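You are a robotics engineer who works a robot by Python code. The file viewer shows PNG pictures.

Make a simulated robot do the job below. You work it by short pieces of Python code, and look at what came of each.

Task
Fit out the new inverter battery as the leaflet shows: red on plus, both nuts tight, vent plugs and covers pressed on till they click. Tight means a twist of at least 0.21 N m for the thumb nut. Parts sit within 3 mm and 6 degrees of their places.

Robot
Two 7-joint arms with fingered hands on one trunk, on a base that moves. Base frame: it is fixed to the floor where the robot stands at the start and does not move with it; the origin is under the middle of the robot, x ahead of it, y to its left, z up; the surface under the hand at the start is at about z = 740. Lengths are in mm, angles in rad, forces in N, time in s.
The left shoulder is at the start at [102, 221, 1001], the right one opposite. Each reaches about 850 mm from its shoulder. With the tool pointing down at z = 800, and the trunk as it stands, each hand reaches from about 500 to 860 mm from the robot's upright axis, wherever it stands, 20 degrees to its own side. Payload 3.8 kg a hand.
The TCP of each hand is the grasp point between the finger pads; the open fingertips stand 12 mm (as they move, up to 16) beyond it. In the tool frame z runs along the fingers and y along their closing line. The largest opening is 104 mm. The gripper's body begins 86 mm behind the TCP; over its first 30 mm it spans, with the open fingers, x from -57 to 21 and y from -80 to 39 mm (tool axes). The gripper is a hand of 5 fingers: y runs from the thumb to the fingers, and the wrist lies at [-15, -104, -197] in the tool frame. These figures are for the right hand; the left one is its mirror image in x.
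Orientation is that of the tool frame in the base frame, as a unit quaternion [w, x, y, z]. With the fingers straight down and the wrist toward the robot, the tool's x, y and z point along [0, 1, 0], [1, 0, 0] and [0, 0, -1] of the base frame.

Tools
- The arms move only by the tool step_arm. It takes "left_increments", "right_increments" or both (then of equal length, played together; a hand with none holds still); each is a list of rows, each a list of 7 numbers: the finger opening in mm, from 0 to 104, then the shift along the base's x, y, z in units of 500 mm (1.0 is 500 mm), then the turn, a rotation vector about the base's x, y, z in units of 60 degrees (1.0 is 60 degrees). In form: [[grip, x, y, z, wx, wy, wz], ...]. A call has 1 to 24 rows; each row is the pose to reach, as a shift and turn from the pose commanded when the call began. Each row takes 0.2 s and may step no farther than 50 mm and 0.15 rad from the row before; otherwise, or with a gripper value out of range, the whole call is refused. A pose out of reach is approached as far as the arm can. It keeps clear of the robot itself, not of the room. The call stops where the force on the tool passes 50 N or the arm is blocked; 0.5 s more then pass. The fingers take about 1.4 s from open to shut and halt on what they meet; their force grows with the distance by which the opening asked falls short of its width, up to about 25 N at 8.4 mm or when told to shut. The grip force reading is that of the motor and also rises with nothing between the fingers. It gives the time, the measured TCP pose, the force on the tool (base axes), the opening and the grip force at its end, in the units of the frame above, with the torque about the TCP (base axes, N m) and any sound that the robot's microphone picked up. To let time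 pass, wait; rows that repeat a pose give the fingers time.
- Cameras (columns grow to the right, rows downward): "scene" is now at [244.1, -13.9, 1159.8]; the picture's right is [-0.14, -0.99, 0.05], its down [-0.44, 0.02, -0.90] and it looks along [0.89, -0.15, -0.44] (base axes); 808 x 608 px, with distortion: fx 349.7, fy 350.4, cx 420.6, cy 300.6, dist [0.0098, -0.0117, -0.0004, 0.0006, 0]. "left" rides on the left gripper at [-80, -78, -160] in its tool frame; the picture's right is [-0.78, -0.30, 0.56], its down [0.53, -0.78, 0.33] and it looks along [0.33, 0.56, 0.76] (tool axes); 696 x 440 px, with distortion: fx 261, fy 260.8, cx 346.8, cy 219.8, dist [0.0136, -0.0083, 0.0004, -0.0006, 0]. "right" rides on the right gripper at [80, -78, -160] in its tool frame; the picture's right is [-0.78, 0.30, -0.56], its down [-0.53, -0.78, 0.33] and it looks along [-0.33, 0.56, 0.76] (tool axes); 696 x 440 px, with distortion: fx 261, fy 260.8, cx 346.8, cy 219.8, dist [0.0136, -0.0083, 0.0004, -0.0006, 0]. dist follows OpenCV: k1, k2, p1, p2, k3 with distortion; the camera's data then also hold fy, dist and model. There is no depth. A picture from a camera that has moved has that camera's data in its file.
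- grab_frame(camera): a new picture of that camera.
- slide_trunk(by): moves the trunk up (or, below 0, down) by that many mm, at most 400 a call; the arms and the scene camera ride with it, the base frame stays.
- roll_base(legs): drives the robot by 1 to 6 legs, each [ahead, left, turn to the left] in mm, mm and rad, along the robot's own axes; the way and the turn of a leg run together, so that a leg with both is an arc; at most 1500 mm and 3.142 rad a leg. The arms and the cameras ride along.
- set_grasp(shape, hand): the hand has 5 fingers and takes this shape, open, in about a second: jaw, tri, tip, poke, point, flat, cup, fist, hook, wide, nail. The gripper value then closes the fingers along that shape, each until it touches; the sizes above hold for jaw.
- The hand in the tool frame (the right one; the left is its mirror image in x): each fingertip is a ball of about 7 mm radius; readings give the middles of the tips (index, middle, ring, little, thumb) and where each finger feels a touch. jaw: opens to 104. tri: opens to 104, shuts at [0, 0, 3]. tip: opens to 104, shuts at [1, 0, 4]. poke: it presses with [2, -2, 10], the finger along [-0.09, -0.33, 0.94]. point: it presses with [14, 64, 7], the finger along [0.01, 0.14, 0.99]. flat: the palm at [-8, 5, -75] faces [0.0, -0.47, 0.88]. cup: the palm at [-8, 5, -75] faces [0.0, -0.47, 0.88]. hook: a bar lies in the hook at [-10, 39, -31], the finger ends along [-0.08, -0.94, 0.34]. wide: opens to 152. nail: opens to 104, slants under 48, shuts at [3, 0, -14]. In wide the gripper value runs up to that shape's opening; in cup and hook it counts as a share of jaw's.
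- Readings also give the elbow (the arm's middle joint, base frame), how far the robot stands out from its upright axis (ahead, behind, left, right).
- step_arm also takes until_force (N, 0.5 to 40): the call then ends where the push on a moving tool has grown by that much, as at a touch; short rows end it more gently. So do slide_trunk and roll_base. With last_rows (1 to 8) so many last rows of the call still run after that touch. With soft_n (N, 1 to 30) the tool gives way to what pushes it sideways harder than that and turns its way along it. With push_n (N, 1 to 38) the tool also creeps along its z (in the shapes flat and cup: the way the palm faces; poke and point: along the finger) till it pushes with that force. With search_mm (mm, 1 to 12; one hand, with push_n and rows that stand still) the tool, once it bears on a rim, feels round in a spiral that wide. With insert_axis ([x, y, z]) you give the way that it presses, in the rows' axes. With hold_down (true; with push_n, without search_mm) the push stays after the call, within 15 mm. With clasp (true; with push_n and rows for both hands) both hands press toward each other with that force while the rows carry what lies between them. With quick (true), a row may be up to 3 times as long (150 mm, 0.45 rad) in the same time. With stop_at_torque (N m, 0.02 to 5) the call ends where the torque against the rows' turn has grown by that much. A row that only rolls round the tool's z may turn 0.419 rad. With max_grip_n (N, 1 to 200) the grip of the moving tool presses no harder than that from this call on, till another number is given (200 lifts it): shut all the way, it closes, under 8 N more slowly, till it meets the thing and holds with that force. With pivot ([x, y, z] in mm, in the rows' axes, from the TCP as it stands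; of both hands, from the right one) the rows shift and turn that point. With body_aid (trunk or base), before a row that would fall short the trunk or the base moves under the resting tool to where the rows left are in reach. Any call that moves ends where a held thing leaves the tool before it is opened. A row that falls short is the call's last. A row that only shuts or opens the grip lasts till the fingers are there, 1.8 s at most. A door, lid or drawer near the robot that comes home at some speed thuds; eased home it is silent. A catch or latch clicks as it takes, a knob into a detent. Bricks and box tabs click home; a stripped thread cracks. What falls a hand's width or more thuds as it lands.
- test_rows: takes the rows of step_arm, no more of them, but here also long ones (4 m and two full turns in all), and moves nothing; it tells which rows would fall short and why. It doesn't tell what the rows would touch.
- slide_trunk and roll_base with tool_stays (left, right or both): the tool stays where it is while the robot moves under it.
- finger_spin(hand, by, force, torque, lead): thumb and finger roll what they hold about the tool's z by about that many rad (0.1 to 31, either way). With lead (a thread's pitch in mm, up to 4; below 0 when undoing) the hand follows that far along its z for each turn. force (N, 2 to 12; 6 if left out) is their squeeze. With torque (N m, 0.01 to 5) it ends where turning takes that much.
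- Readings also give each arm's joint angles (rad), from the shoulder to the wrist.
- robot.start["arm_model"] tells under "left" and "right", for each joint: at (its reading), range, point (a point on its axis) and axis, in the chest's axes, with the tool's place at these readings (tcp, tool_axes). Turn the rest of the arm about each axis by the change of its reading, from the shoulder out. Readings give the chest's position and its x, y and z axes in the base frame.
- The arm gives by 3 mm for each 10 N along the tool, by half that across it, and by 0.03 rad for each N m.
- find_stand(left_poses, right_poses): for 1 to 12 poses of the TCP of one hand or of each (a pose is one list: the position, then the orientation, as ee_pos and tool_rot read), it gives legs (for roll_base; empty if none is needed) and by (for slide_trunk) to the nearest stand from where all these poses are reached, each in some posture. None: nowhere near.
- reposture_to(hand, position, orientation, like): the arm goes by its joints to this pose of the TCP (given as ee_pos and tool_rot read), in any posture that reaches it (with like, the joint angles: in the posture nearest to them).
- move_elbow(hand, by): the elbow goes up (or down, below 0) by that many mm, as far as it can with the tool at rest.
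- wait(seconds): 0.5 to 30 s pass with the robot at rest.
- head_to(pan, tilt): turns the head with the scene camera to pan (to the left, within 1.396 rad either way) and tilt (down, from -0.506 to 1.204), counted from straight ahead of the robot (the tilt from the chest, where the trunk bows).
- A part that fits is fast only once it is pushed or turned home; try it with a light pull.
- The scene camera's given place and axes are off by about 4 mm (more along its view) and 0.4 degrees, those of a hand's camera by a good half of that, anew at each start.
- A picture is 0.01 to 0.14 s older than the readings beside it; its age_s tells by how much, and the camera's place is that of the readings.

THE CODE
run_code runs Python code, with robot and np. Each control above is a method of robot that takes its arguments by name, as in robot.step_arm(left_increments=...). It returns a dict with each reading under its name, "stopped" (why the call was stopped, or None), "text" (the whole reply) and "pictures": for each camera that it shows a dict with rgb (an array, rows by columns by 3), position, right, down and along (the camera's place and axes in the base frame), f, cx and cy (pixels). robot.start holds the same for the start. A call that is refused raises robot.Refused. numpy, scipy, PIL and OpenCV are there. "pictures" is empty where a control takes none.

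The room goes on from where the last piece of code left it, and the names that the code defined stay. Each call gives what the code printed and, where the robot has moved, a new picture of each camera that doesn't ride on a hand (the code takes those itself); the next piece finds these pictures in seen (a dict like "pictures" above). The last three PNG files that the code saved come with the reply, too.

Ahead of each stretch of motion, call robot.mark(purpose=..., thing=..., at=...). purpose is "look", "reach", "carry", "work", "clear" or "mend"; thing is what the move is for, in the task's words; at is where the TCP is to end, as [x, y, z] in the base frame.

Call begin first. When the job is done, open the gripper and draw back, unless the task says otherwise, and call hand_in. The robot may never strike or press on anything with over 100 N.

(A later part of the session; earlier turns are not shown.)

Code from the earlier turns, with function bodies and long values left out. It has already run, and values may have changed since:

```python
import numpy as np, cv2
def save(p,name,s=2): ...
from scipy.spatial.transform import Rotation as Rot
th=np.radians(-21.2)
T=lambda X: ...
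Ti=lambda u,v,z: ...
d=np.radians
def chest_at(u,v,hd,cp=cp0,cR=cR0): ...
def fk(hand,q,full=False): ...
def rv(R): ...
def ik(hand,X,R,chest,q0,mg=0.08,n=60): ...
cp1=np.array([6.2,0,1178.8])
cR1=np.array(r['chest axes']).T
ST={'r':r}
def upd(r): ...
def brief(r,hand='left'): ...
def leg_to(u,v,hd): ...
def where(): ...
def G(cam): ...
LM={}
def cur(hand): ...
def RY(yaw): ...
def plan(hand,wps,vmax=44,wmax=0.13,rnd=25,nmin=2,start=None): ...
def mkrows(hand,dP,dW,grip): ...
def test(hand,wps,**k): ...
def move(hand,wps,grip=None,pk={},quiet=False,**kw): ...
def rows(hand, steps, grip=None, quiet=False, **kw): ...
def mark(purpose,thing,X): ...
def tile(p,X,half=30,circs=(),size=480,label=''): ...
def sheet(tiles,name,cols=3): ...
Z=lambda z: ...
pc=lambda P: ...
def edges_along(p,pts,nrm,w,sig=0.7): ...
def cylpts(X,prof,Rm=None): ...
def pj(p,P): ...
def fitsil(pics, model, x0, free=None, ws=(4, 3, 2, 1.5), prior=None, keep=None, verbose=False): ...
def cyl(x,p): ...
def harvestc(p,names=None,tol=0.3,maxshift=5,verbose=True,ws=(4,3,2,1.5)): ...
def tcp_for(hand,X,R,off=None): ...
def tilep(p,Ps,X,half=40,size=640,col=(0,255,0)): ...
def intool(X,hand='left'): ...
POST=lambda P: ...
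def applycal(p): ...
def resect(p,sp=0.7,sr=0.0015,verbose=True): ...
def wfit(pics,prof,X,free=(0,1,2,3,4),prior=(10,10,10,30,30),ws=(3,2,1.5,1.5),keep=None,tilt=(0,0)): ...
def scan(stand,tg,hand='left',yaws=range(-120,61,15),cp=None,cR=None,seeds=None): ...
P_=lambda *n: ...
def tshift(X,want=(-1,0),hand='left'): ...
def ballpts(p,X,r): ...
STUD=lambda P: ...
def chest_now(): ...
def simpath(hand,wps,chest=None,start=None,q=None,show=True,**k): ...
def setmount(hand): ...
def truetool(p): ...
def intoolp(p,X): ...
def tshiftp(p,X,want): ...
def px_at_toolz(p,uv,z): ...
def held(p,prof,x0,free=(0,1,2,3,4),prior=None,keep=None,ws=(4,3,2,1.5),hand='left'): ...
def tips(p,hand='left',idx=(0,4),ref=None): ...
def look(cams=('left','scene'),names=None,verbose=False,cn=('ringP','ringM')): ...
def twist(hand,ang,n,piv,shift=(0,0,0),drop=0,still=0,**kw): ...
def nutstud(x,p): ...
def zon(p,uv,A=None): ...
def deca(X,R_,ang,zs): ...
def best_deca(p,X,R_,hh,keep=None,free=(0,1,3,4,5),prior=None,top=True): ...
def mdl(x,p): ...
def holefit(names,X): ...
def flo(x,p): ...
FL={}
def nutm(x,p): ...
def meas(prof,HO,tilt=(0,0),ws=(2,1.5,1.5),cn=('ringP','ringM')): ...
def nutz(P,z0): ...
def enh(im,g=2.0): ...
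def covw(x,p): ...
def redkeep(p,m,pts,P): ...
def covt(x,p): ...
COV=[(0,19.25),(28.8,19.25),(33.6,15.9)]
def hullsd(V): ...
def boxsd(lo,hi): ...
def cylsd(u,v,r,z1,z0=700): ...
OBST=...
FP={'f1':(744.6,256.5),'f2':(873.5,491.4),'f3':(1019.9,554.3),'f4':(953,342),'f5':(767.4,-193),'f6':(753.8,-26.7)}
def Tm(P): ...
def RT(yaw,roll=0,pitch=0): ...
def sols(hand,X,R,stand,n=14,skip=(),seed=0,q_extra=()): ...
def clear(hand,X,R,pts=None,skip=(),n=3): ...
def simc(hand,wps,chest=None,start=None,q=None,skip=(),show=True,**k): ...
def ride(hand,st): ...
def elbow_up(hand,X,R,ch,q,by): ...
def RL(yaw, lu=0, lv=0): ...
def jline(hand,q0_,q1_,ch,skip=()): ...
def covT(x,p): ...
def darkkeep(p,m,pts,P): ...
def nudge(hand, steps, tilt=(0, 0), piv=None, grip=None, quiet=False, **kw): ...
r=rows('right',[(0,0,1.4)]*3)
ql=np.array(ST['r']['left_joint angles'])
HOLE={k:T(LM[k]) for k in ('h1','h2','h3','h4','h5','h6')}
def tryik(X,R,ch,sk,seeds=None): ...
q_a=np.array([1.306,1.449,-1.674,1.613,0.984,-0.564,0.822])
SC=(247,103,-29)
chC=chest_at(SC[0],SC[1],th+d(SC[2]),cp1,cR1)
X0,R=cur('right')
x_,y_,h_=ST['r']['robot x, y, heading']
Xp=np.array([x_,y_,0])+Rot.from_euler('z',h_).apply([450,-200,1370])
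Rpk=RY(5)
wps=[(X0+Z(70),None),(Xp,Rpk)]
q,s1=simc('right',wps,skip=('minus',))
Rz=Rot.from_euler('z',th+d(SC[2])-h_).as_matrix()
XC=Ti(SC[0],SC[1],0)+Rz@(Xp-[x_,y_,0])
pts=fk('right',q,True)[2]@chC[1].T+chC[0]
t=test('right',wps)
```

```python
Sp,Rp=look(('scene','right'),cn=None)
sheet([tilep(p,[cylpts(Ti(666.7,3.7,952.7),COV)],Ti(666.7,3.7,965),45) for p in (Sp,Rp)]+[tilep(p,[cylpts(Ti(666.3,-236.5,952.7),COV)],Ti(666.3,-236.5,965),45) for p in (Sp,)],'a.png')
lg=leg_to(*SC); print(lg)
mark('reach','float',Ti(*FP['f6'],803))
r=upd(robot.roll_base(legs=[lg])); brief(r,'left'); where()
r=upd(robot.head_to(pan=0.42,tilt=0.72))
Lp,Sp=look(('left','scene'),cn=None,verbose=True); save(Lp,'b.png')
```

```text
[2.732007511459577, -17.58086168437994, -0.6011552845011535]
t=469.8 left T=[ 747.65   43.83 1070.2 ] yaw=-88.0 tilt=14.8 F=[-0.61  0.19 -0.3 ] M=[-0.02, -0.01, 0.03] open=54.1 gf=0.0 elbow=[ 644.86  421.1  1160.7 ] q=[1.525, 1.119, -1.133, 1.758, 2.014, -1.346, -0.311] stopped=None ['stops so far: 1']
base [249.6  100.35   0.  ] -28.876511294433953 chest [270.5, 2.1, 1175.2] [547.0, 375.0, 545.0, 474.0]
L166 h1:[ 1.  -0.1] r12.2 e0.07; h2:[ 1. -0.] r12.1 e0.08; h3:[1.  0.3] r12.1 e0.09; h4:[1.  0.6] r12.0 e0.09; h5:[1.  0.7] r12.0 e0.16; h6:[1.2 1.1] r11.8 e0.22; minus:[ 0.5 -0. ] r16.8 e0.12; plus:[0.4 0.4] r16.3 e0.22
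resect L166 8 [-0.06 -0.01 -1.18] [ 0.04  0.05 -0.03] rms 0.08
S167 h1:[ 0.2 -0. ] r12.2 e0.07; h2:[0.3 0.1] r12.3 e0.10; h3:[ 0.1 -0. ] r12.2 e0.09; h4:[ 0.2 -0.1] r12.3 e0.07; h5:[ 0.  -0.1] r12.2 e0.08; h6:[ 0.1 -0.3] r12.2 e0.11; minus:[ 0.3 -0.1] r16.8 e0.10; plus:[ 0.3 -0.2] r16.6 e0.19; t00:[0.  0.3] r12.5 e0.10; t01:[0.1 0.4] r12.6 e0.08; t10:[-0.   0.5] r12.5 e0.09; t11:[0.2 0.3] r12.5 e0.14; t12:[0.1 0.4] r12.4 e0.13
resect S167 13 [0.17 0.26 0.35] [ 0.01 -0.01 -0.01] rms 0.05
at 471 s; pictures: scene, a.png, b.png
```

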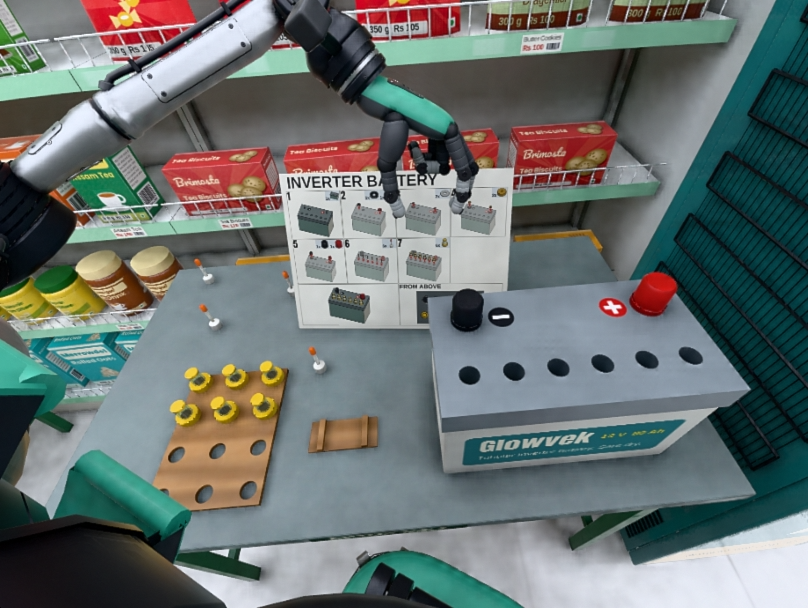

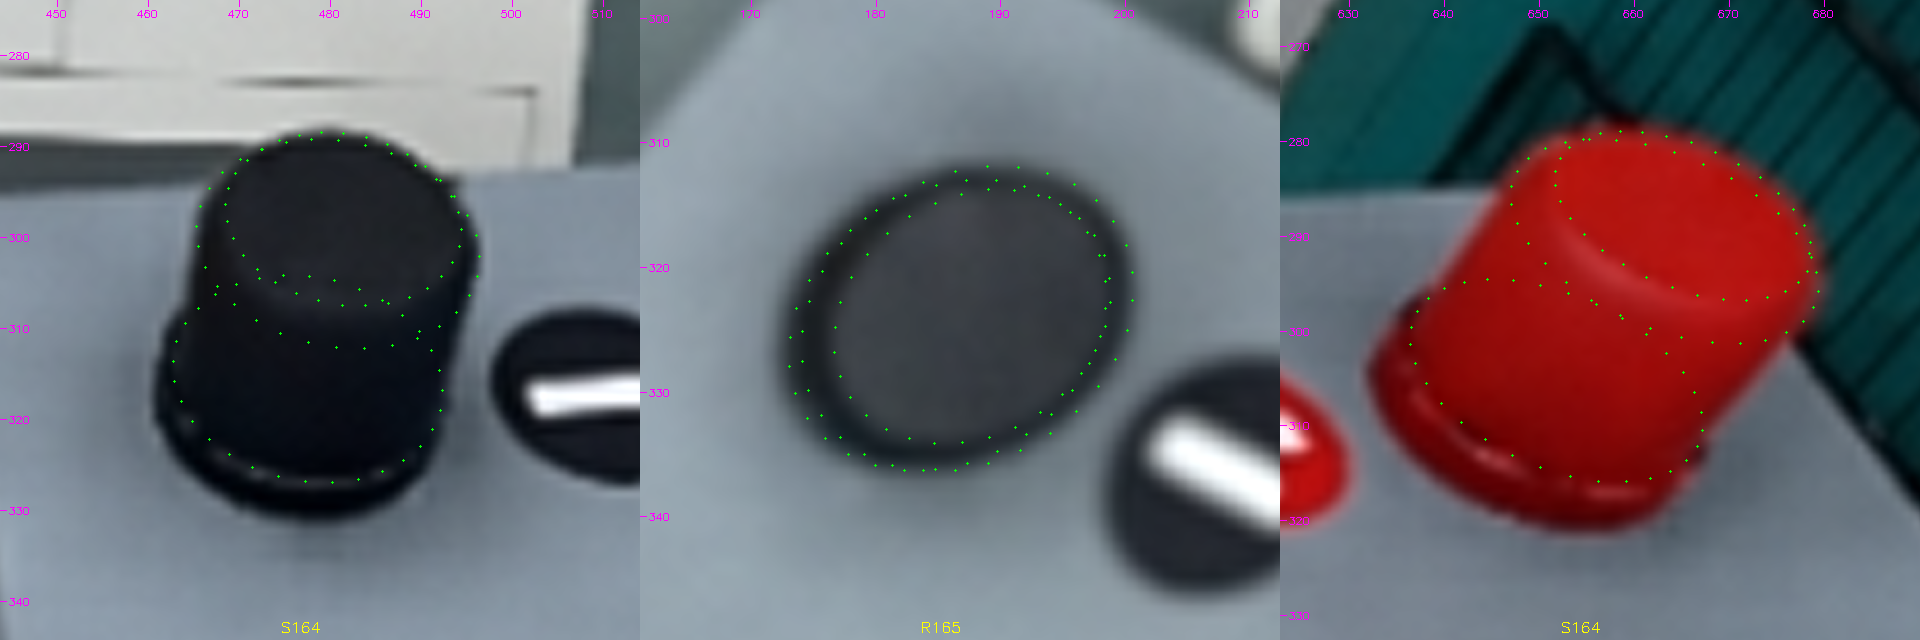

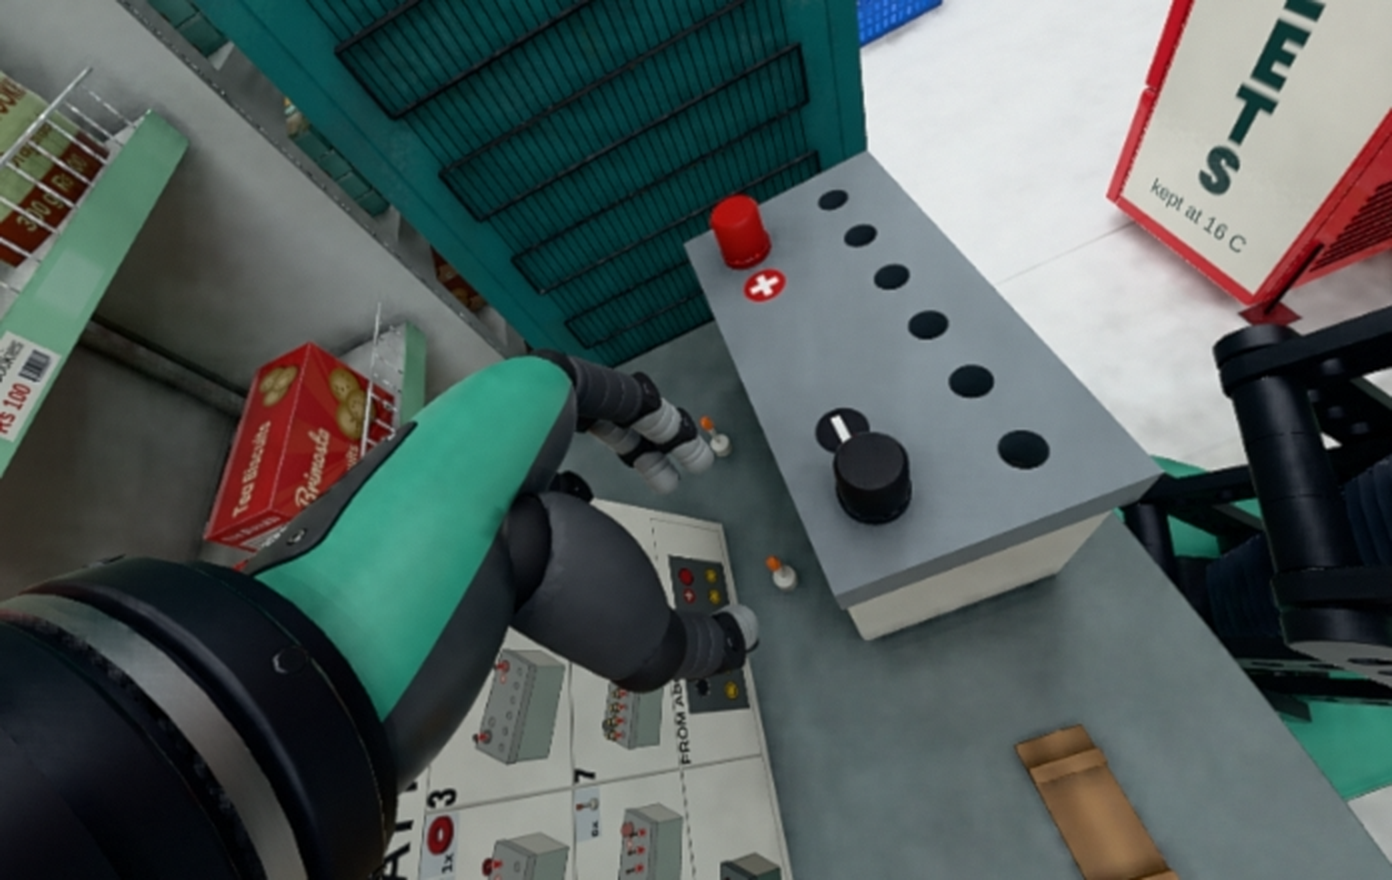

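```python
r=upd(robot.set_grasp(shape='tip',hand='left'))
xf,q=fitsil([Sp],flo,FL['f1'],free=[0,1]); print(xf,q)
R1=RY(-55); Xh=Ti(xf[0],xf[1],835)
wps=[(Ti(748,200,1010),RT(-70,-5)),(Xh+Z(50),R1),(Xh,R1)]
q,_=simc('left',wps,skip=('f1',))
t=test('left',wps)
if 'every row' in t['text']:
    mark('reach','float',Ti(xf[0],xf[1],803))
    move('left',wps,grip=28)
    Lp,Sp=look(('left','scene'),cn=None); print(ST['r']['left_fingertips'])
    xf,q=fitsil([Lp,Sp],flo,[xf[0],xf[1],10.2,14.5,66,4.8,14],prior=[9,9,1,3,3,1,3]); print(xf,q,intoolp(Lp,Ti(xf[0],xf[1],799)))
    sheet([tilep(p,flo(xf,p),Ti(xf[0],xf[1],785),60) for p in (Lp,Sp)],'a.png')
```

```text
[745.23 257.18   9.87  15.73  64.69   4.91  11.78] [(32, 0.18), (24, 0.15)]
   n=10 err 0.1 q4max 2.22 [(62, 'p10', 'tip', 9), (85, 'p00', 'thumb', 9), (87, 'table', 'tip', 9), (92, 'minus', 'tip', 0)] q [ 1.12  1.84 -1.55  2.17  1.52 -0.41 -0.19] elbow [ 493.  549. 1199.]
test 10 every row is in reach
left fingertips at the last pose, as now bent (base frame): [[801.0, -87.0, 833.0], [795.0, -24.0, 881.0], [809.0, -18.0, 891.0], [820.0, -14.0, 898.0], [773.0, 27.0, 835.0]]
t=475.5 left T=[742.53 257.23 835.4 ] yaw=-54.9 tilt=0.2 F=[ 0.31 -0.52  0.4 ] M=[-0.03, 0.0, 0.01] open=29.4 gf=0.0 elbow=[ 494.68  546.15 1199.2 ] q=[1.101, 1.85, -1.539, 2.173, 1.515, -0.407, -0.183] stopped=None ["left joints allow a turn about the tool's z of: [0.0, 0.0]", 'stops so far: 1']
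L168 no landmarks
[[0.0, 21.4, 4.0], [9.4, -4.2, -47.7], [25.4, -7.0, -56.4], [35.9, -7.7, -61.6], [0.1, -21.8, 3.5]]
[747.3  256.2   10.32  14.95  66.     4.72  13.12] [(63, 0.13), (38, 0.07), (33, 0.71), (24, 0.68)] [ 1.54  1.81 36.34]
at 476 s; pictures: scene, a.png
```

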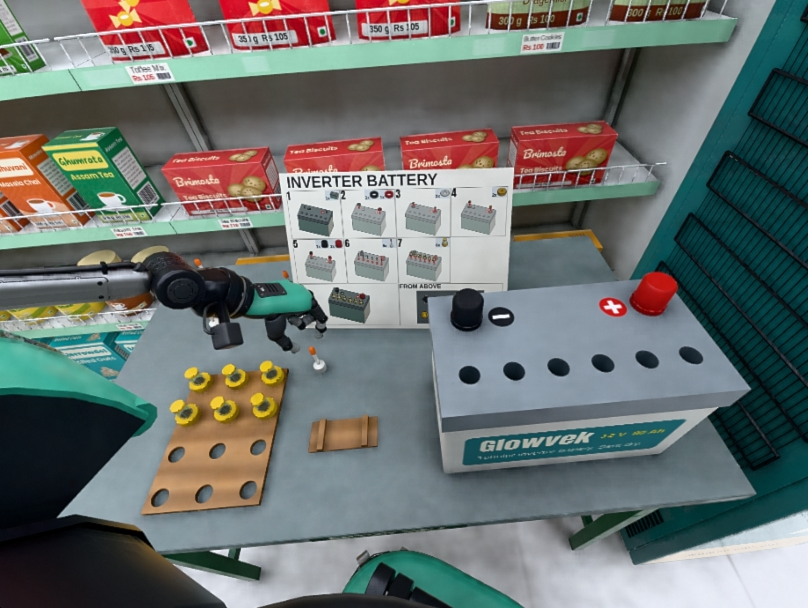

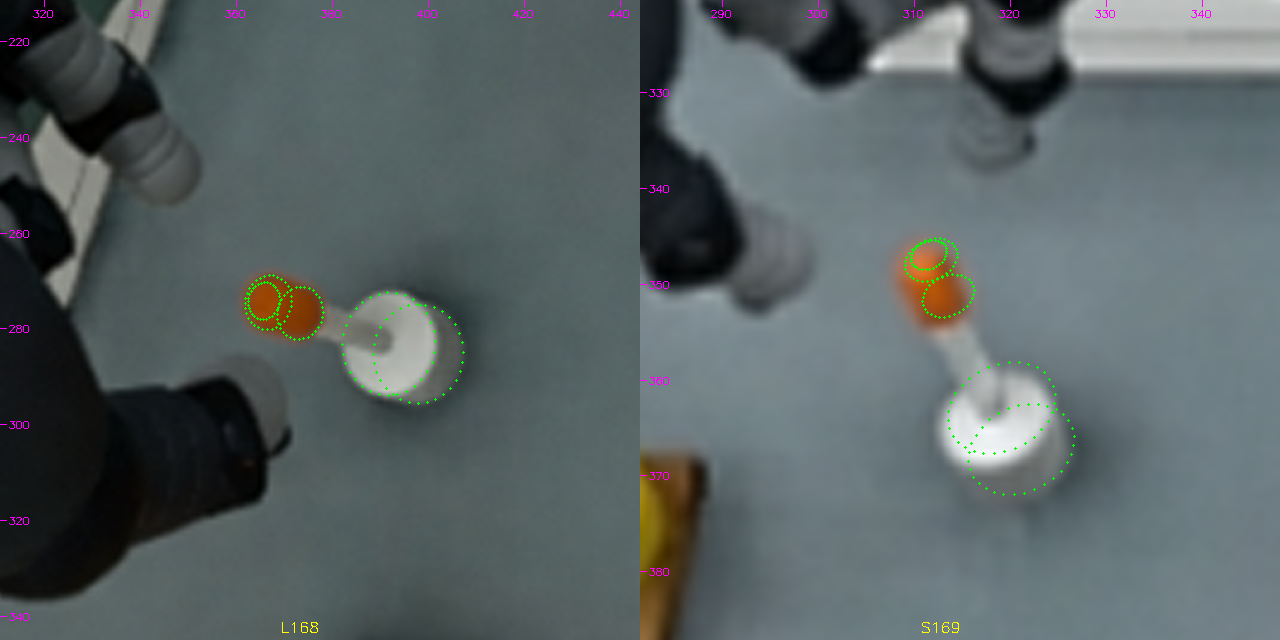

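```python
FD=[10.25,14.8,66,4.75,13.2]
def ffit(p,uv):
    x,q=fitsil([p],flo,[uv[0],uv[1]]+FD,free=[0,1],ws=(5,3,2,1.5)); return x,q
def pinch_err(p,xf,want=(0,0),z=799.5):
    # table shift (u,v,z) that brings the pinch point onto the float's tip
    Xt,Rt=truetool(p); return T(Ti(xf[0],xf[1],z)-(Xt+Rt@np.array([want[0],want[1],3.6])))
xf,q=ffit(Lp,xf); e=pinch_err(Lp,xf); print(xf[:2],q,e)
rows('left',[(e[0]*.8,e[1]*.8,e[2]*.5),(e[0],e[1],e[2]*.85),tuple(e)])
Lp=G('left'); xf,q=ffit(Lp,xf); e=pinch_err(Lp,xf); print(xf[:2],q,e,intoolp(Lp,Ti(xf[0],xf[1],799.5)))
sheet([tilep(Lp,flo(xf,Lp),Ti(xf[0],xf[1],785),60)],'a.png')
```

```text
[747.4  256.16] [(62, 0.18), (39, 0.07)] [  2.33  -0.6  -32.25]
t=476.6 left T=[746.3  255.26 803.8 ] yaw=-54.9 tilt=0.2 F=[ 0.14  0.48 -0.5 ] M=[0.03, 0.01, 0.05] open=29.4 gf=0.0 elbow=[ 512.64  544.64 1187.6 ] q=[1.061, 1.778, -1.578, 2.11, 1.445, -0.335, -0.147] stopped=None ["left joints allow a turn about the tool's z of: [0.0, 0.0]", 'stops so far: 1']
[744.4  256.37] [(70, 0.08), (45, 0.09)] [-1.67  0.7   0.78] [-0.96 -1.54  2.82]
at 477 s; pictures: scene, a.png
```

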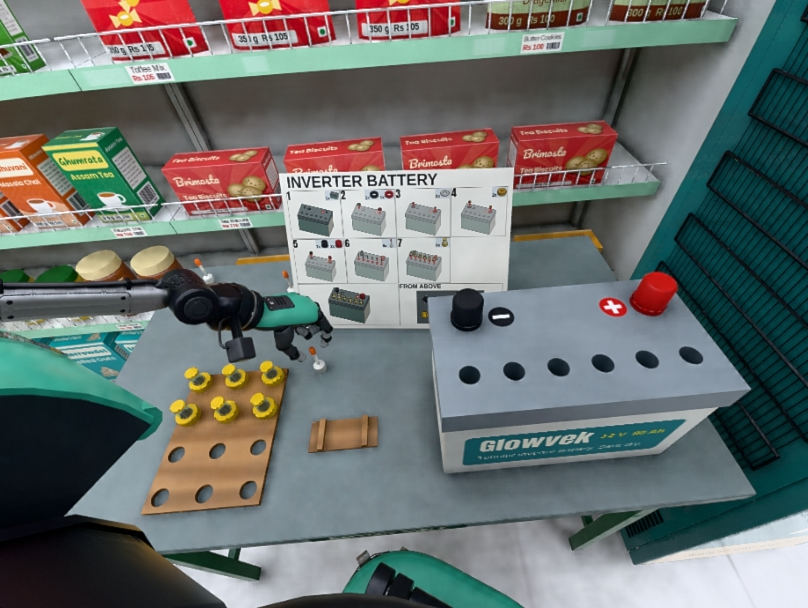

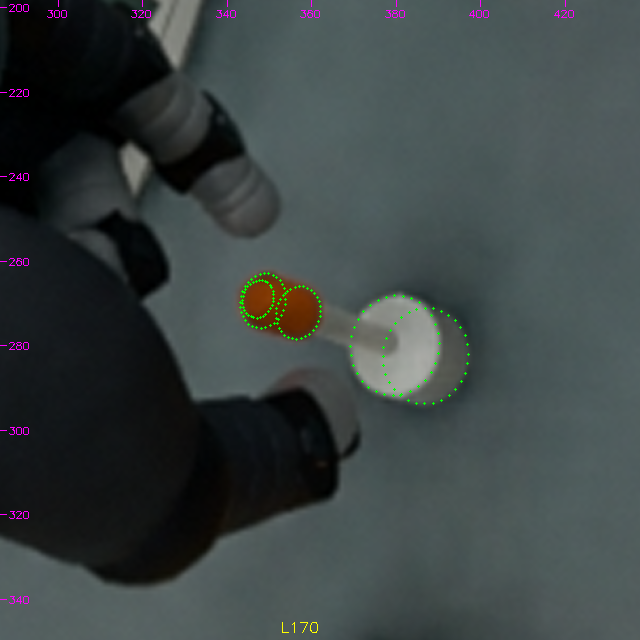

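```python
r=rows('left',[(-1.3,.6,0)]*4,grip=0,max_grip_n=6); print(r['left_fingertips'])
Lp,Sp=look(('left','scene'),cn=None)
FLO=[[(0,10.25),(14.8,10.25)],[(52.8,4.75),(64.5,4.75),(66,3.25)]]
xh,q,Ps=held(Lp,FLO,[0,0,63,0,0],free=(0,1,3,4),prior=[10,10,1,10,10]); print(xh,q)
Xt,Rt=truetool(Lp)
sheet([tilep(p,Ps,Xt+Z(-20),60) for p in (Lp,Sp)],'a.png')
```

```text
t=477.9 left T=[745.65 256.93 803.4 ] yaw=-54.9 tilt=0.0 F=[ 0.51 -0.77  1.7 ] M=[0.0, 0.01, 0.02] open=2.5 gf=5.6 elbow=[ 511.08  541.46 1189.6 ] q=[1.059, 1.784, -1.578, 2.114, 1.449, -0.335, -0.152] stopped=None ["left joints allow a turn about the tool's z of: [0.0, 0.0]", 'stops so far: 1']
    left_touch [[-0.1, 3.4, 5.4], None, None, None, [-1.2, -7.0, 2.9]]
[[-0.7, 8.9, 5.1], [9.4, -4.2, -47.7], [25.4, -7.0, -56.4], [35.9, -7.7, -61.6], [-0.3, -12.7, 2.1]]
L171 no landmarks
[-0.63 -0.33 63.   -0.89  0.59] [(68, 0.1), (44, 0.14)]
at 478 s; pictures: scene, a.png
```

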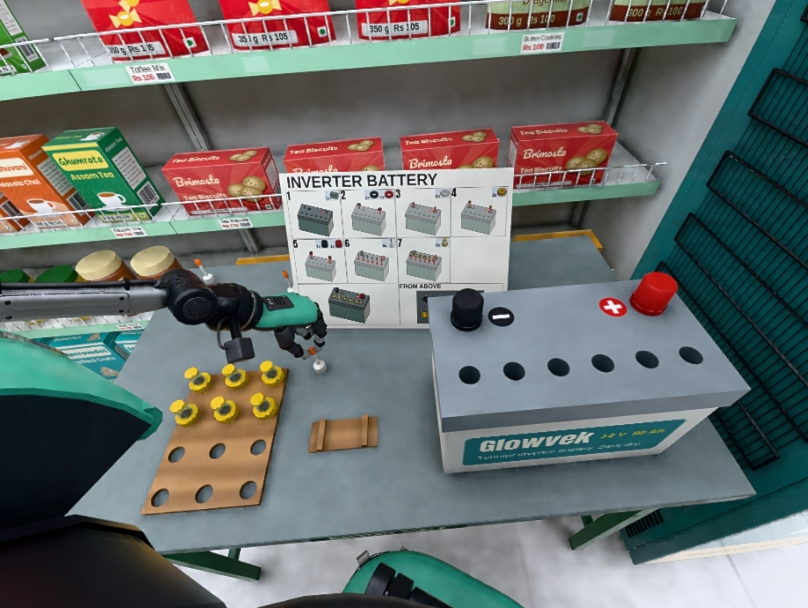

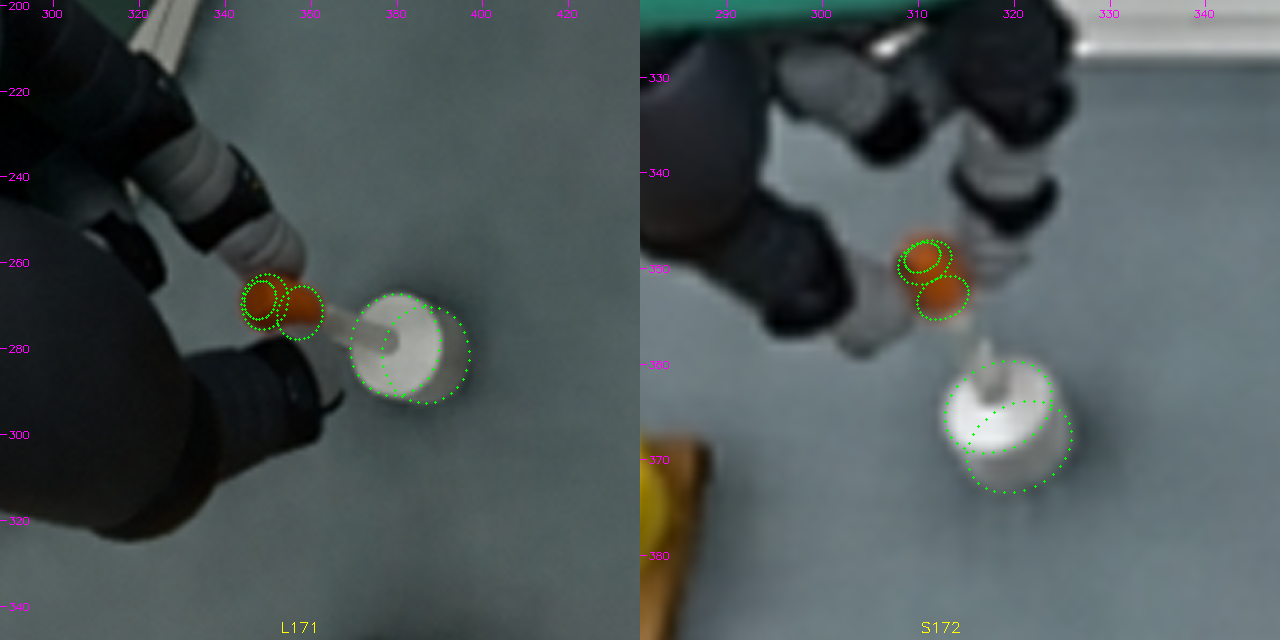

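```python
HOf=np.array([-0.6,-0.4,63.])
def fclear(wps,HO,**k):
    X0,R0_=cur('left'); dP,dW=plan('left',wps,**k); best={}
    for i,(a,b) in enumerate(zip(dP,dW)):
        R=Rot.from_rotvec(b).as_matrix()@R0_; P=Tm((X0+a+R@HO+Z(5))[None])
        for kk,f in OBST.items():
            c=float(f(P)[0])-11
            if kk not in best or c<best[kk][0]: best[kk]=(round(c),kk,i)
    print('   held part',sorted(best.values())[:5])
OBST.pop('f1')
X0,R=cur('left'); Rc=RY(-40); H=LM['h6']
Xh=H+Z(7)-Rc@HOf
wps=[(X0+Z(60),None),(Ti(725,190,1000),None),(Ti(690,70,1075),None),(Ti(620,-80,1065),None),(Xh+Z(20),Rc),(Xh,Rc)]
q,_=simc('left',wps,rnd=25); fclear(wps,HOf,rnd=25)
t=test('left',wps,rnd=25)
def fmeas(H,HO,cams=('left','scene'),prof=None,name='a.png',half=55):
    prof=prof or FLO
    Lp,Sp=look(cams,cn=None); Xt,Rt=truetool(Lp)
    xh,q,Ps=held(Lp,prof,HO,free=(0,1,3,4),prior=[10,10,1,15,15],ws=(4,3,2,1.5)); a=Xt+Rt@xh[:3]
    ax=T(-(Rt@Rot.from_rotvec([d(xh[3]),d(xh[4]),0]).as_matrix())[:,2]); tl=np.degrees([-ax[1],ax[0]])
    print('hand',xh,q,'at',T(a)-T(H),'tilt',tl)
    xw,q,Pw=wfit([Lp,Sp],prof,a,prior=(10,10,2,20,20),tilt=tl); print('both',xw[:3]-T(H),xw[3:],q)
    sheet([tilep(p,Pw,a+Z(15),half) for p in (Lp,Sp)],name)
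    return xh,T(a)-T(H),xw,Lp,Sp
if 'every row' in t['text']:
    mark('carry','float',Xh)
    move('left',wps,pk=dict(rnd=25))
    xh,e,xw,Lp,Sp=fmeas(H,np.r_[HOf,-.9,.6])
```

```text
n=18 err 0.1 q4max 2.41 [(42, 'plus', 'tip', 17), (55, 'p10', 'tip', 0), (62, 'batt', 'tip', 17), (74, 'minus', 'tip', 10)] q [ 1.58  0.07 -1.36  1.67  0.85 -1.63  1.29] elbow [ 645.  128. 1145.]
   held part [(1, 'batt', 17), (14, 'minus', 10), (14, 'table', 0), (46, 'plus', 15), (59, 'p10', 0)]
test 18 every row is in reach
left fingertips at the last pose, as now bent (base frame): [[459.0, -449.0, 1009.0], [462.0, -433.0, 1061.0], [475.0, -423.0, 1070.0], [484.0, -417.0, 1076.0], [450.0, -429.0, 1011.0]]
t=482.0 left T=[ 584.95 -246.02 1013.6 ] yaw=-40.1 tilt=0.3 F=[ 0.71 -1.01 -0.4 ] M=[0.0, 0.0, 0.01] open=6.6 gf=6.2 elbow=[ 650.14  129.58 1156.3 ] q=[1.609, 0.082, -1.393, 1.676, 0.883, -1.599, 1.314] stopped=None ["left joints allow a turn about the tool's z of: [2.443, -1.222]", 'stops so far: 1']
    left_touch [[-2.3, 3.1, 4.1], None, None, None, [-1.4, -5.6, 2.9]]
hand [-1.62 -3.89 63.    3.27 -0.31] [(70, 0.14), (43, 0.11)] at [-4.17  2.17  6.46] tilt [1.95 2.97]
both [-4.65  2.12  7.5 ] [1.99 2.56] [(71, 0.13), (43, 0.15), (60, 0.14), (30, 0.54)]
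at 482 s; pictures: scene, a.png
```

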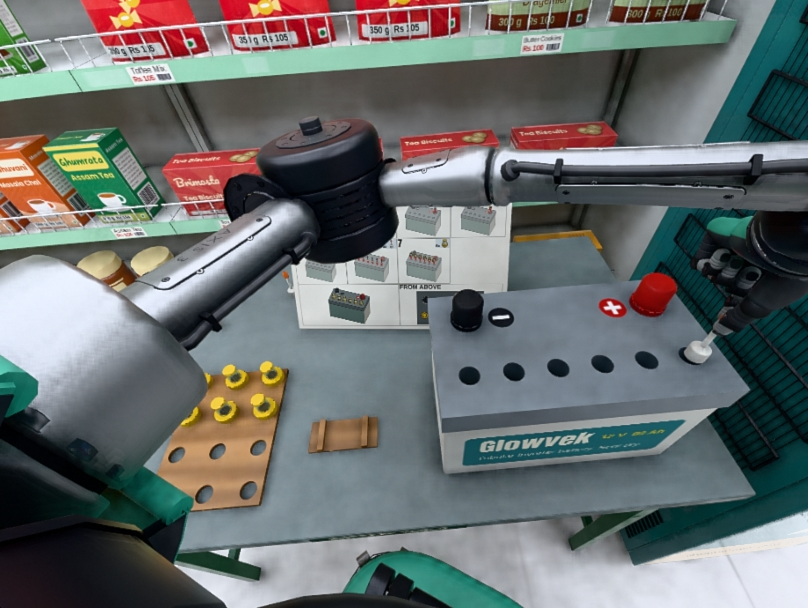

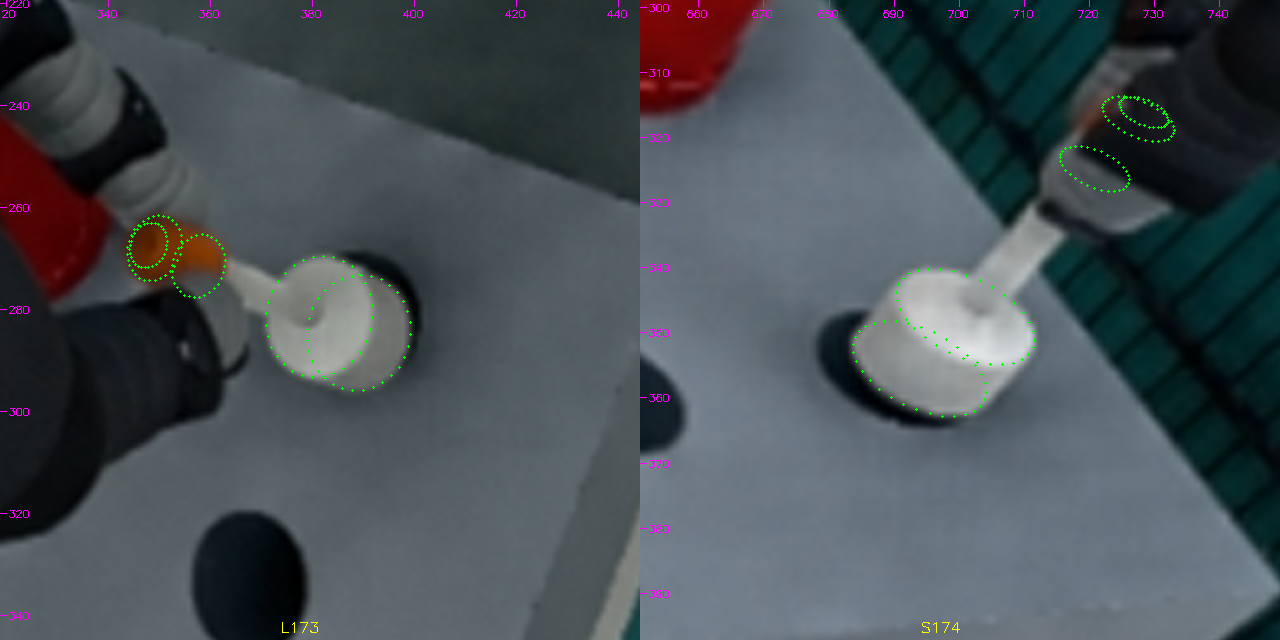

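```python
nudge('left',[(4.4,-2.1,-2),(4.4,-2.1,-4)],tilt=(-2,-2.7),piv=Ti(*xw[:3]))
xh,e,xw,Lp,Sp=fmeas(H,xh)
```

```text
t=483.0 left T=[ 585.79 -246.23 1010.  ] yaw=-40.2 tilt=3.0 F=[-0.91 -0.14 -0.5 ] M=[0.03, 0.02, -0.03] open=6.6 gf=6.4 elbow=[ 649.17  134.56 1153.1 ] q=[1.604, 0.094, -1.419, 1.712, 0.824, -1.587, 1.344] stopped=None ["left joints allow a turn about the tool's z of: [2.618, -1.396]", 'stops so far: 1']
    left_touch [[-2.5, 3.4, 3.6], None, None, None, [-1.0, -6.0, 3.0]]
hand [-1.69 -4.21 63.    3.62 -0.4 ] [(71, 0.15), (44, 0.19)] at [ 0.33 -0.4   2.12] tilt [0.34 0.7 ]
both [-0.1  -0.41  2.99] [0.4  0.83] [(71, 0.09), (45, 0.25), (62, 0.1), (32, 0.87)]
at 483 s; pictures: scene, a.png
```

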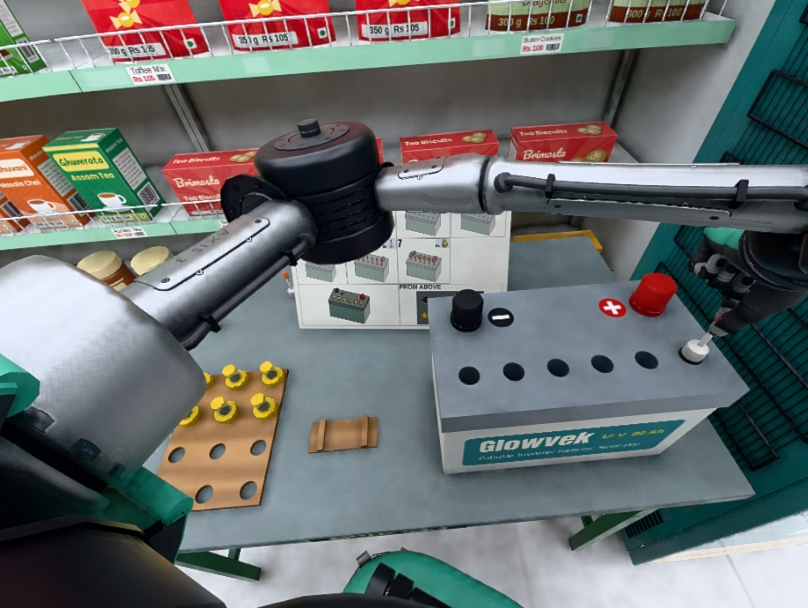

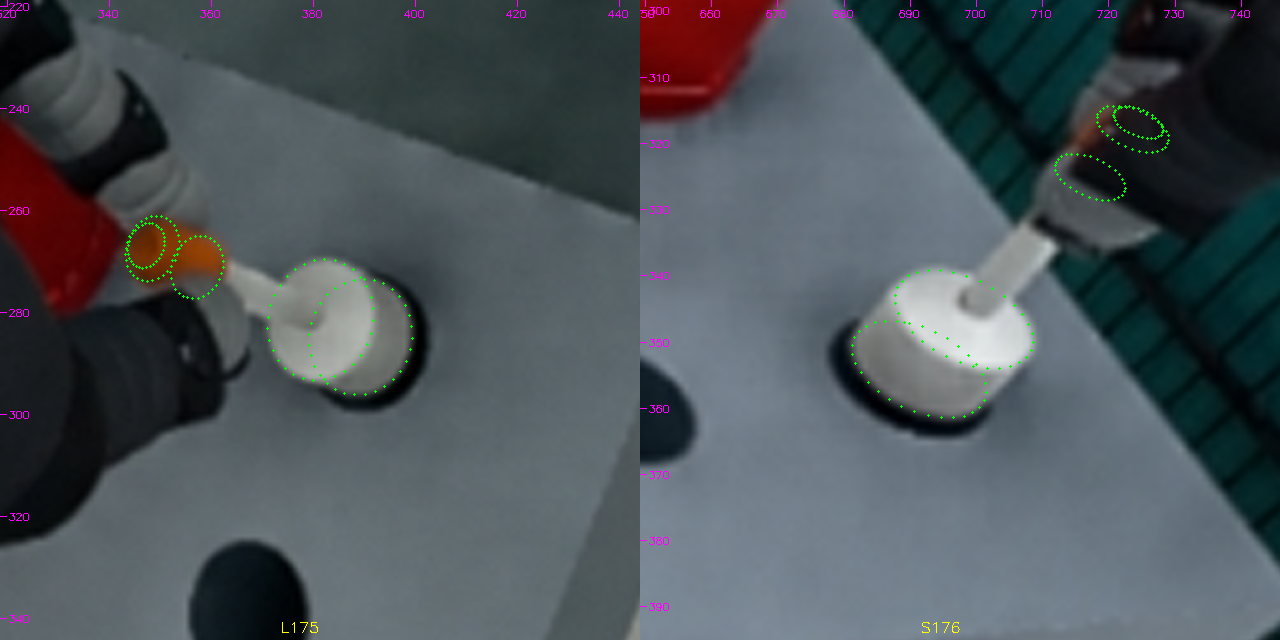

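```python
r=rows('left',[(0,.3,-z) for z in range(5,50,5)],until_force=2)
Lp,Sp=look(('left','scene'),cn=None,names=['h1','h2','h3','h4','h5','minus','plus'])
Xt,Rt=truetool(Lp); print(T(Xt))
sheet([tile(p,H+Z(15),55,size=640) for p in (Lp,Sp)],'a.png')
```

```text
t=485.6 left T=[ 585.84 -246.64  968.  ] yaw=-40.2 tilt=3.0 F=[-0.04 -0.45  2.2 ] M=[-0.01, 0.0, -0.05] open=5.8 gf=6.5 elbow=[ 646.61  137.86 1138.3 ] q=[1.557, 0.105, -1.492, 1.717, 0.768, -1.529, 1.386] stopped=stopped in row 9 (left hand): the force on the tool changed by as much as was asked; the commanded pose now lies on the row's line, as far along as the tool got ["left joints allow a turn about the tool's z of: [2.618, -1.396]", 'stops so far: 1', "stopped in row 9 (left hand): the force on the tool changed by as much as was asked; the commanded pose now lies on the row's line, as far along as the tool got"]
    left_touch [[-2.6, 3.4, 3.8], None, None, None, [-2.3, -5.7, 3.0]]
[ 586.16 -245.4   967.85]
at 486 s; pictures: scene, a.png
```

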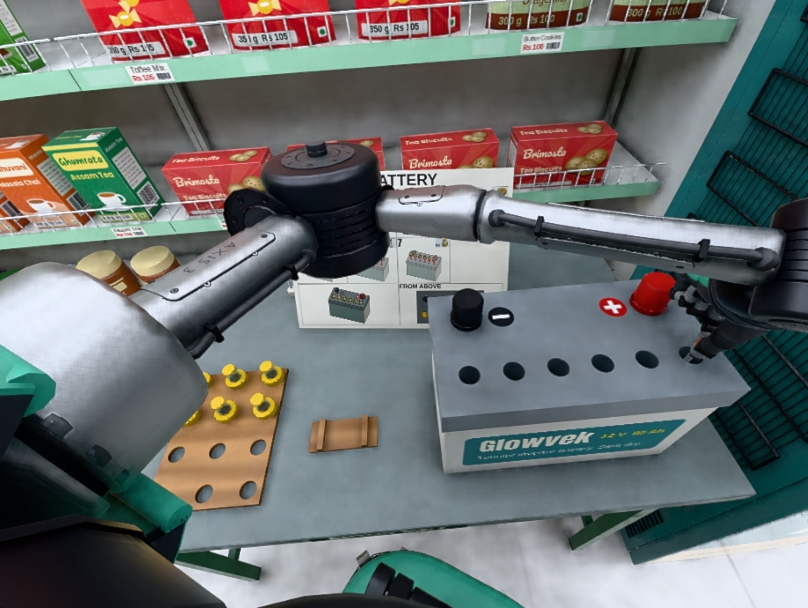

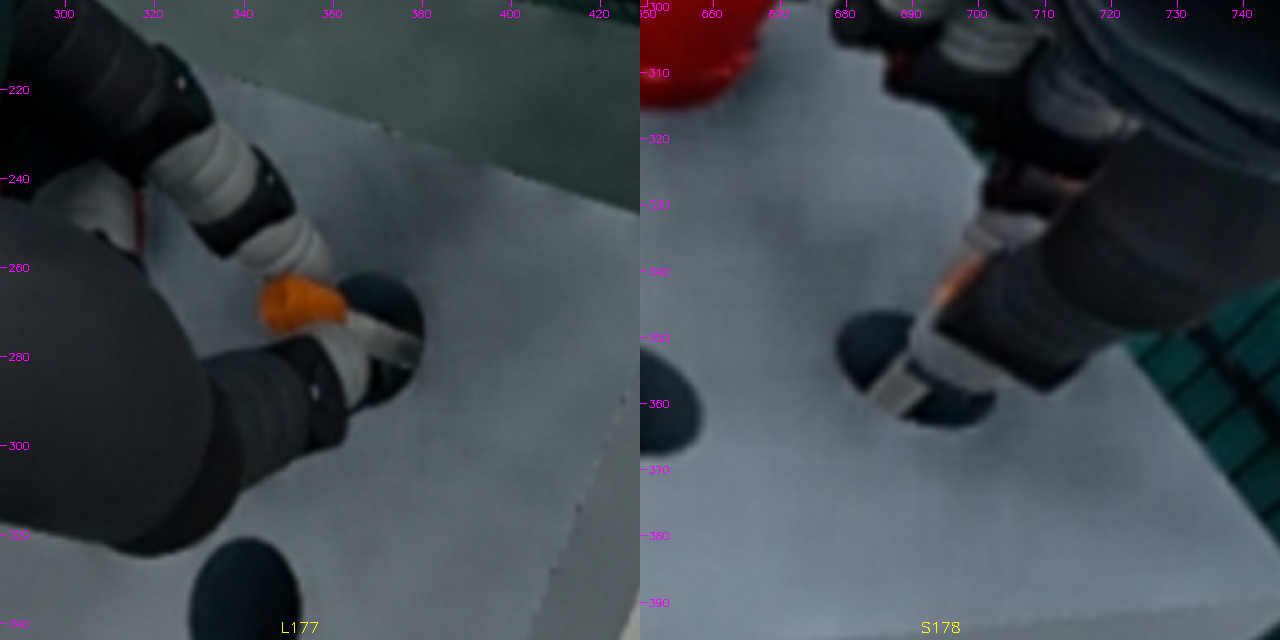

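```python
OBST['i6']=cylsd(*HOLE['h6'][:2],6,971)
FREE=['h1','h2','h3','h4','h5','minus','plus','t00','t01','t02','t10','t11','t12']
_look=look
def look(cams=('left','scene'),names=None,verbose=False,cn=None): return _look(cams,names=names or FREE,verbose=verbose,cn=None)
def go_float(k,Rf,vias,open_=28,hz=835,skip=()):
    X0,R=cur('left'); Xh=Ti(*FP[k],hz)
    wps=[(X0+Z(45),None)]+vias+[(Xh+Z(40),Rf),(Xh,Rf)]
    q,_=simc('left',wps,skip=(k,)+tuple(skip),rnd=25); t=test('left',wps+[(Ti(*FP[k],802),Rf)],rnd=25)
    return wps,'every row' in t['text']
def do_go(k,wps,open_=28):
    mark('clear','float',wps[0][0]); rows('left',[(0,0,0.3)],grip=open_,quiet=True); print('open',ST['r']['left_opening'],ST['r'].get('left_touch'))
    mark('reach','float',Ti(*FP[k],803)); r=move('left',wps,pk=dict(rnd=25))
    Lp,Sp=look(); xf,q=ffit(Lp,FP[k]); e=pinch_err(Lp,xf,want=(-.4,-1)); print(xf[:2],q,'err',e,'cmd-based',np.r_[FP[k],803.1]-T(wps[-1][0]))
    sheet([tilep(p,flo(xf,p),Ti(xf[0],xf[1],785),70) for p in (Lp,Sp)],'a.png'); return xf,e,Lp,Sp
R2=RY(-30)
wps,ok=go_float('f2',R2,[(Ti(640,-60,1040),RY(-55)),(Ti(740,170,1020),RY(-50))],skip=('i6','batt'))
if ok: xf,e,Lp,Sp=do_go('f2',wps)
```

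```text
n=23 err 0.0 q4max 2.40 [(31, 'plus', 'fing', 0), (37, 'minus', 'tip', 8), (83, 'leaf', 'tip', 18), (87, 'table', 'tip', 22)] q [ 1.45  1.82 -1.82  1.43  2.21 -0.57 -0.8 ] elbow [ 494.  550. 1175.]
test 23 every row is in reach
left fingertips at the last pose, as now bent (base frame): [[996.0, 136.0, 798.0], [998.0, 150.0, 861.0], [1009.0, 162.0, 868.0], [1018.0, 171.0, 872.0], [984.0, 152.0, 799.0]]
open 28.6 None
t=492.4 left T=[875.84 492.88 835.5 ] yaw=-30.4 tilt=0.3 F=[-0.02  0.32  0.5 ] M=[-0.03, 0.01, 0.01] open=28.7 gf=0.1 elbow=[ 495.86  551.11 1175.8 ] q=[1.445, 1.806, -1.819, 1.417, 2.229, -0.567, -0.822] stopped=None ["left joints allow a turn about the tool's z of: [1.222, -0.175]", 'stops so far: 1']
L179 no landmarks
[872.74 490.63] [(63, 0.1), (39, 0.08)] err [ -2.03  -1.2  -31.44] cmd-based [  0.    0.  -31.9]
at 492 s; pictures: scene, a.png
```

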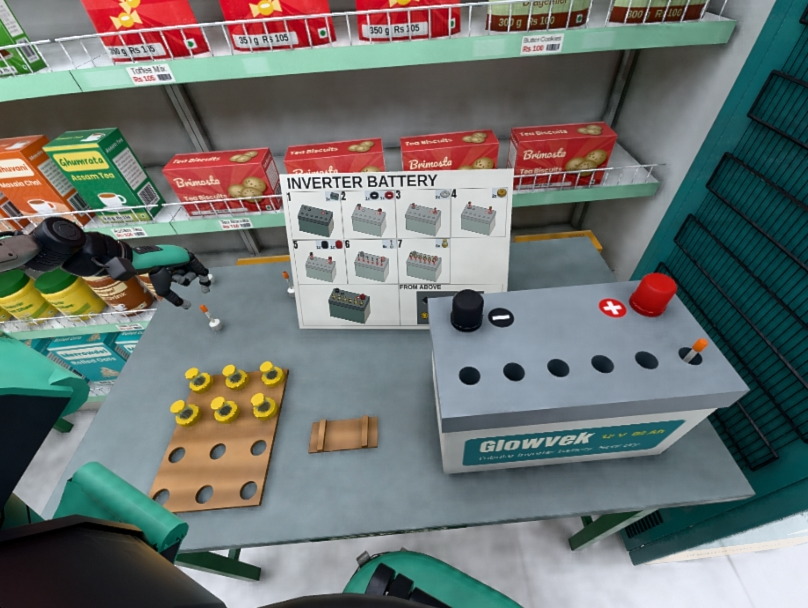

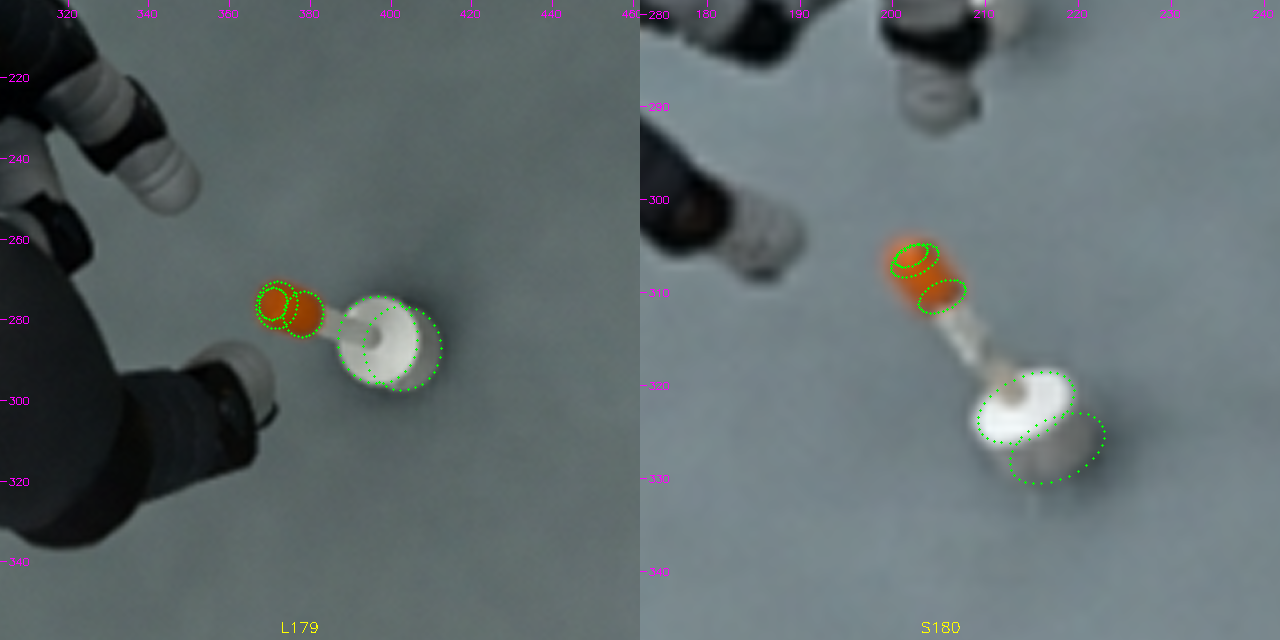

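```python
def pick(xf,e,gain=.4,want=(-.4,-1.0),force=6):
    rows('left',[(e[0]*gain,e[1]*gain,e[2]*.5),(e[0]*gain,e[1]*gain,e[2]*.87),(e[0]*gain,e[1]*gain,e[2])],quiet=True)
    Lp=G('left'); xf,q=ffit(Lp,xf); e=pinch_err(Lp,xf,want); print(xf[:2],q,'err',e)
    t1=tilep(Lp,flo(xf,Lp),Ti(xf[0],xf[1],785),60)
    if np.hypot(e[0],e[1])>3.5 or abs(e[2])>3 or q[0][1]>.35: sheet([t1],'a.png'); print('NOT CLOSED'); return None
    r=rows('left',[(e[0]*.85,e[1]*.85,0)]*4,grip=0,max_grip_n=force)
    Lp=G('left'); Xt,Rt=truetool(Lp); b=Rt.T@(Ti(xf[0],xf[1],740)-Xt); a=Rt.T@Z(-1); 
    tl=np.degrees(rv(Rot.align_vectors([a],[[0,0,1]])[0].as_matrix()))[:2]
    xh,q,Ps=held(Lp,FLO,np.r_[b,tl],free=(0,1,3,4),prior=[10,10,1,10,10]); print('held',xh,q)
    sheet([t1,tilep(Lp,Ps,Xt+Z(-20),60)],'a.png'); return xh
xh=pick(xf,e)
```

```text
[871.73 492.62] [(69, 0.1), (45, 0.08)] err [ 0.66 -0.47 -0.04]
t=495.5 left T=[874.51 490.76 803.1 ] yaw=-30.3 tilt=0.4 F=[-0.23  0.88  0.6 ] M=[0.02, -0.01, 0.02] open=3.4 gf=2.8 elbow=[ 507.93  545.17 1169.9 ] q=[1.457, 1.754, -1.927, 1.372, 2.353, -0.496, -0.932] stopped=None ["left joints allow a turn about the tool's z of: [1.047, -0.175]", 'stops so far: 1']
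    left_touch [[-1.2, 2.7, 4.0], None, None, None, [0.4, -8.1, 3.3]]
held [-0.49 -4.52 62.63  3.06  0.02] [(69, 0.1), (43, 0.15)]
at 496 s; pictures: scene, a.png
```

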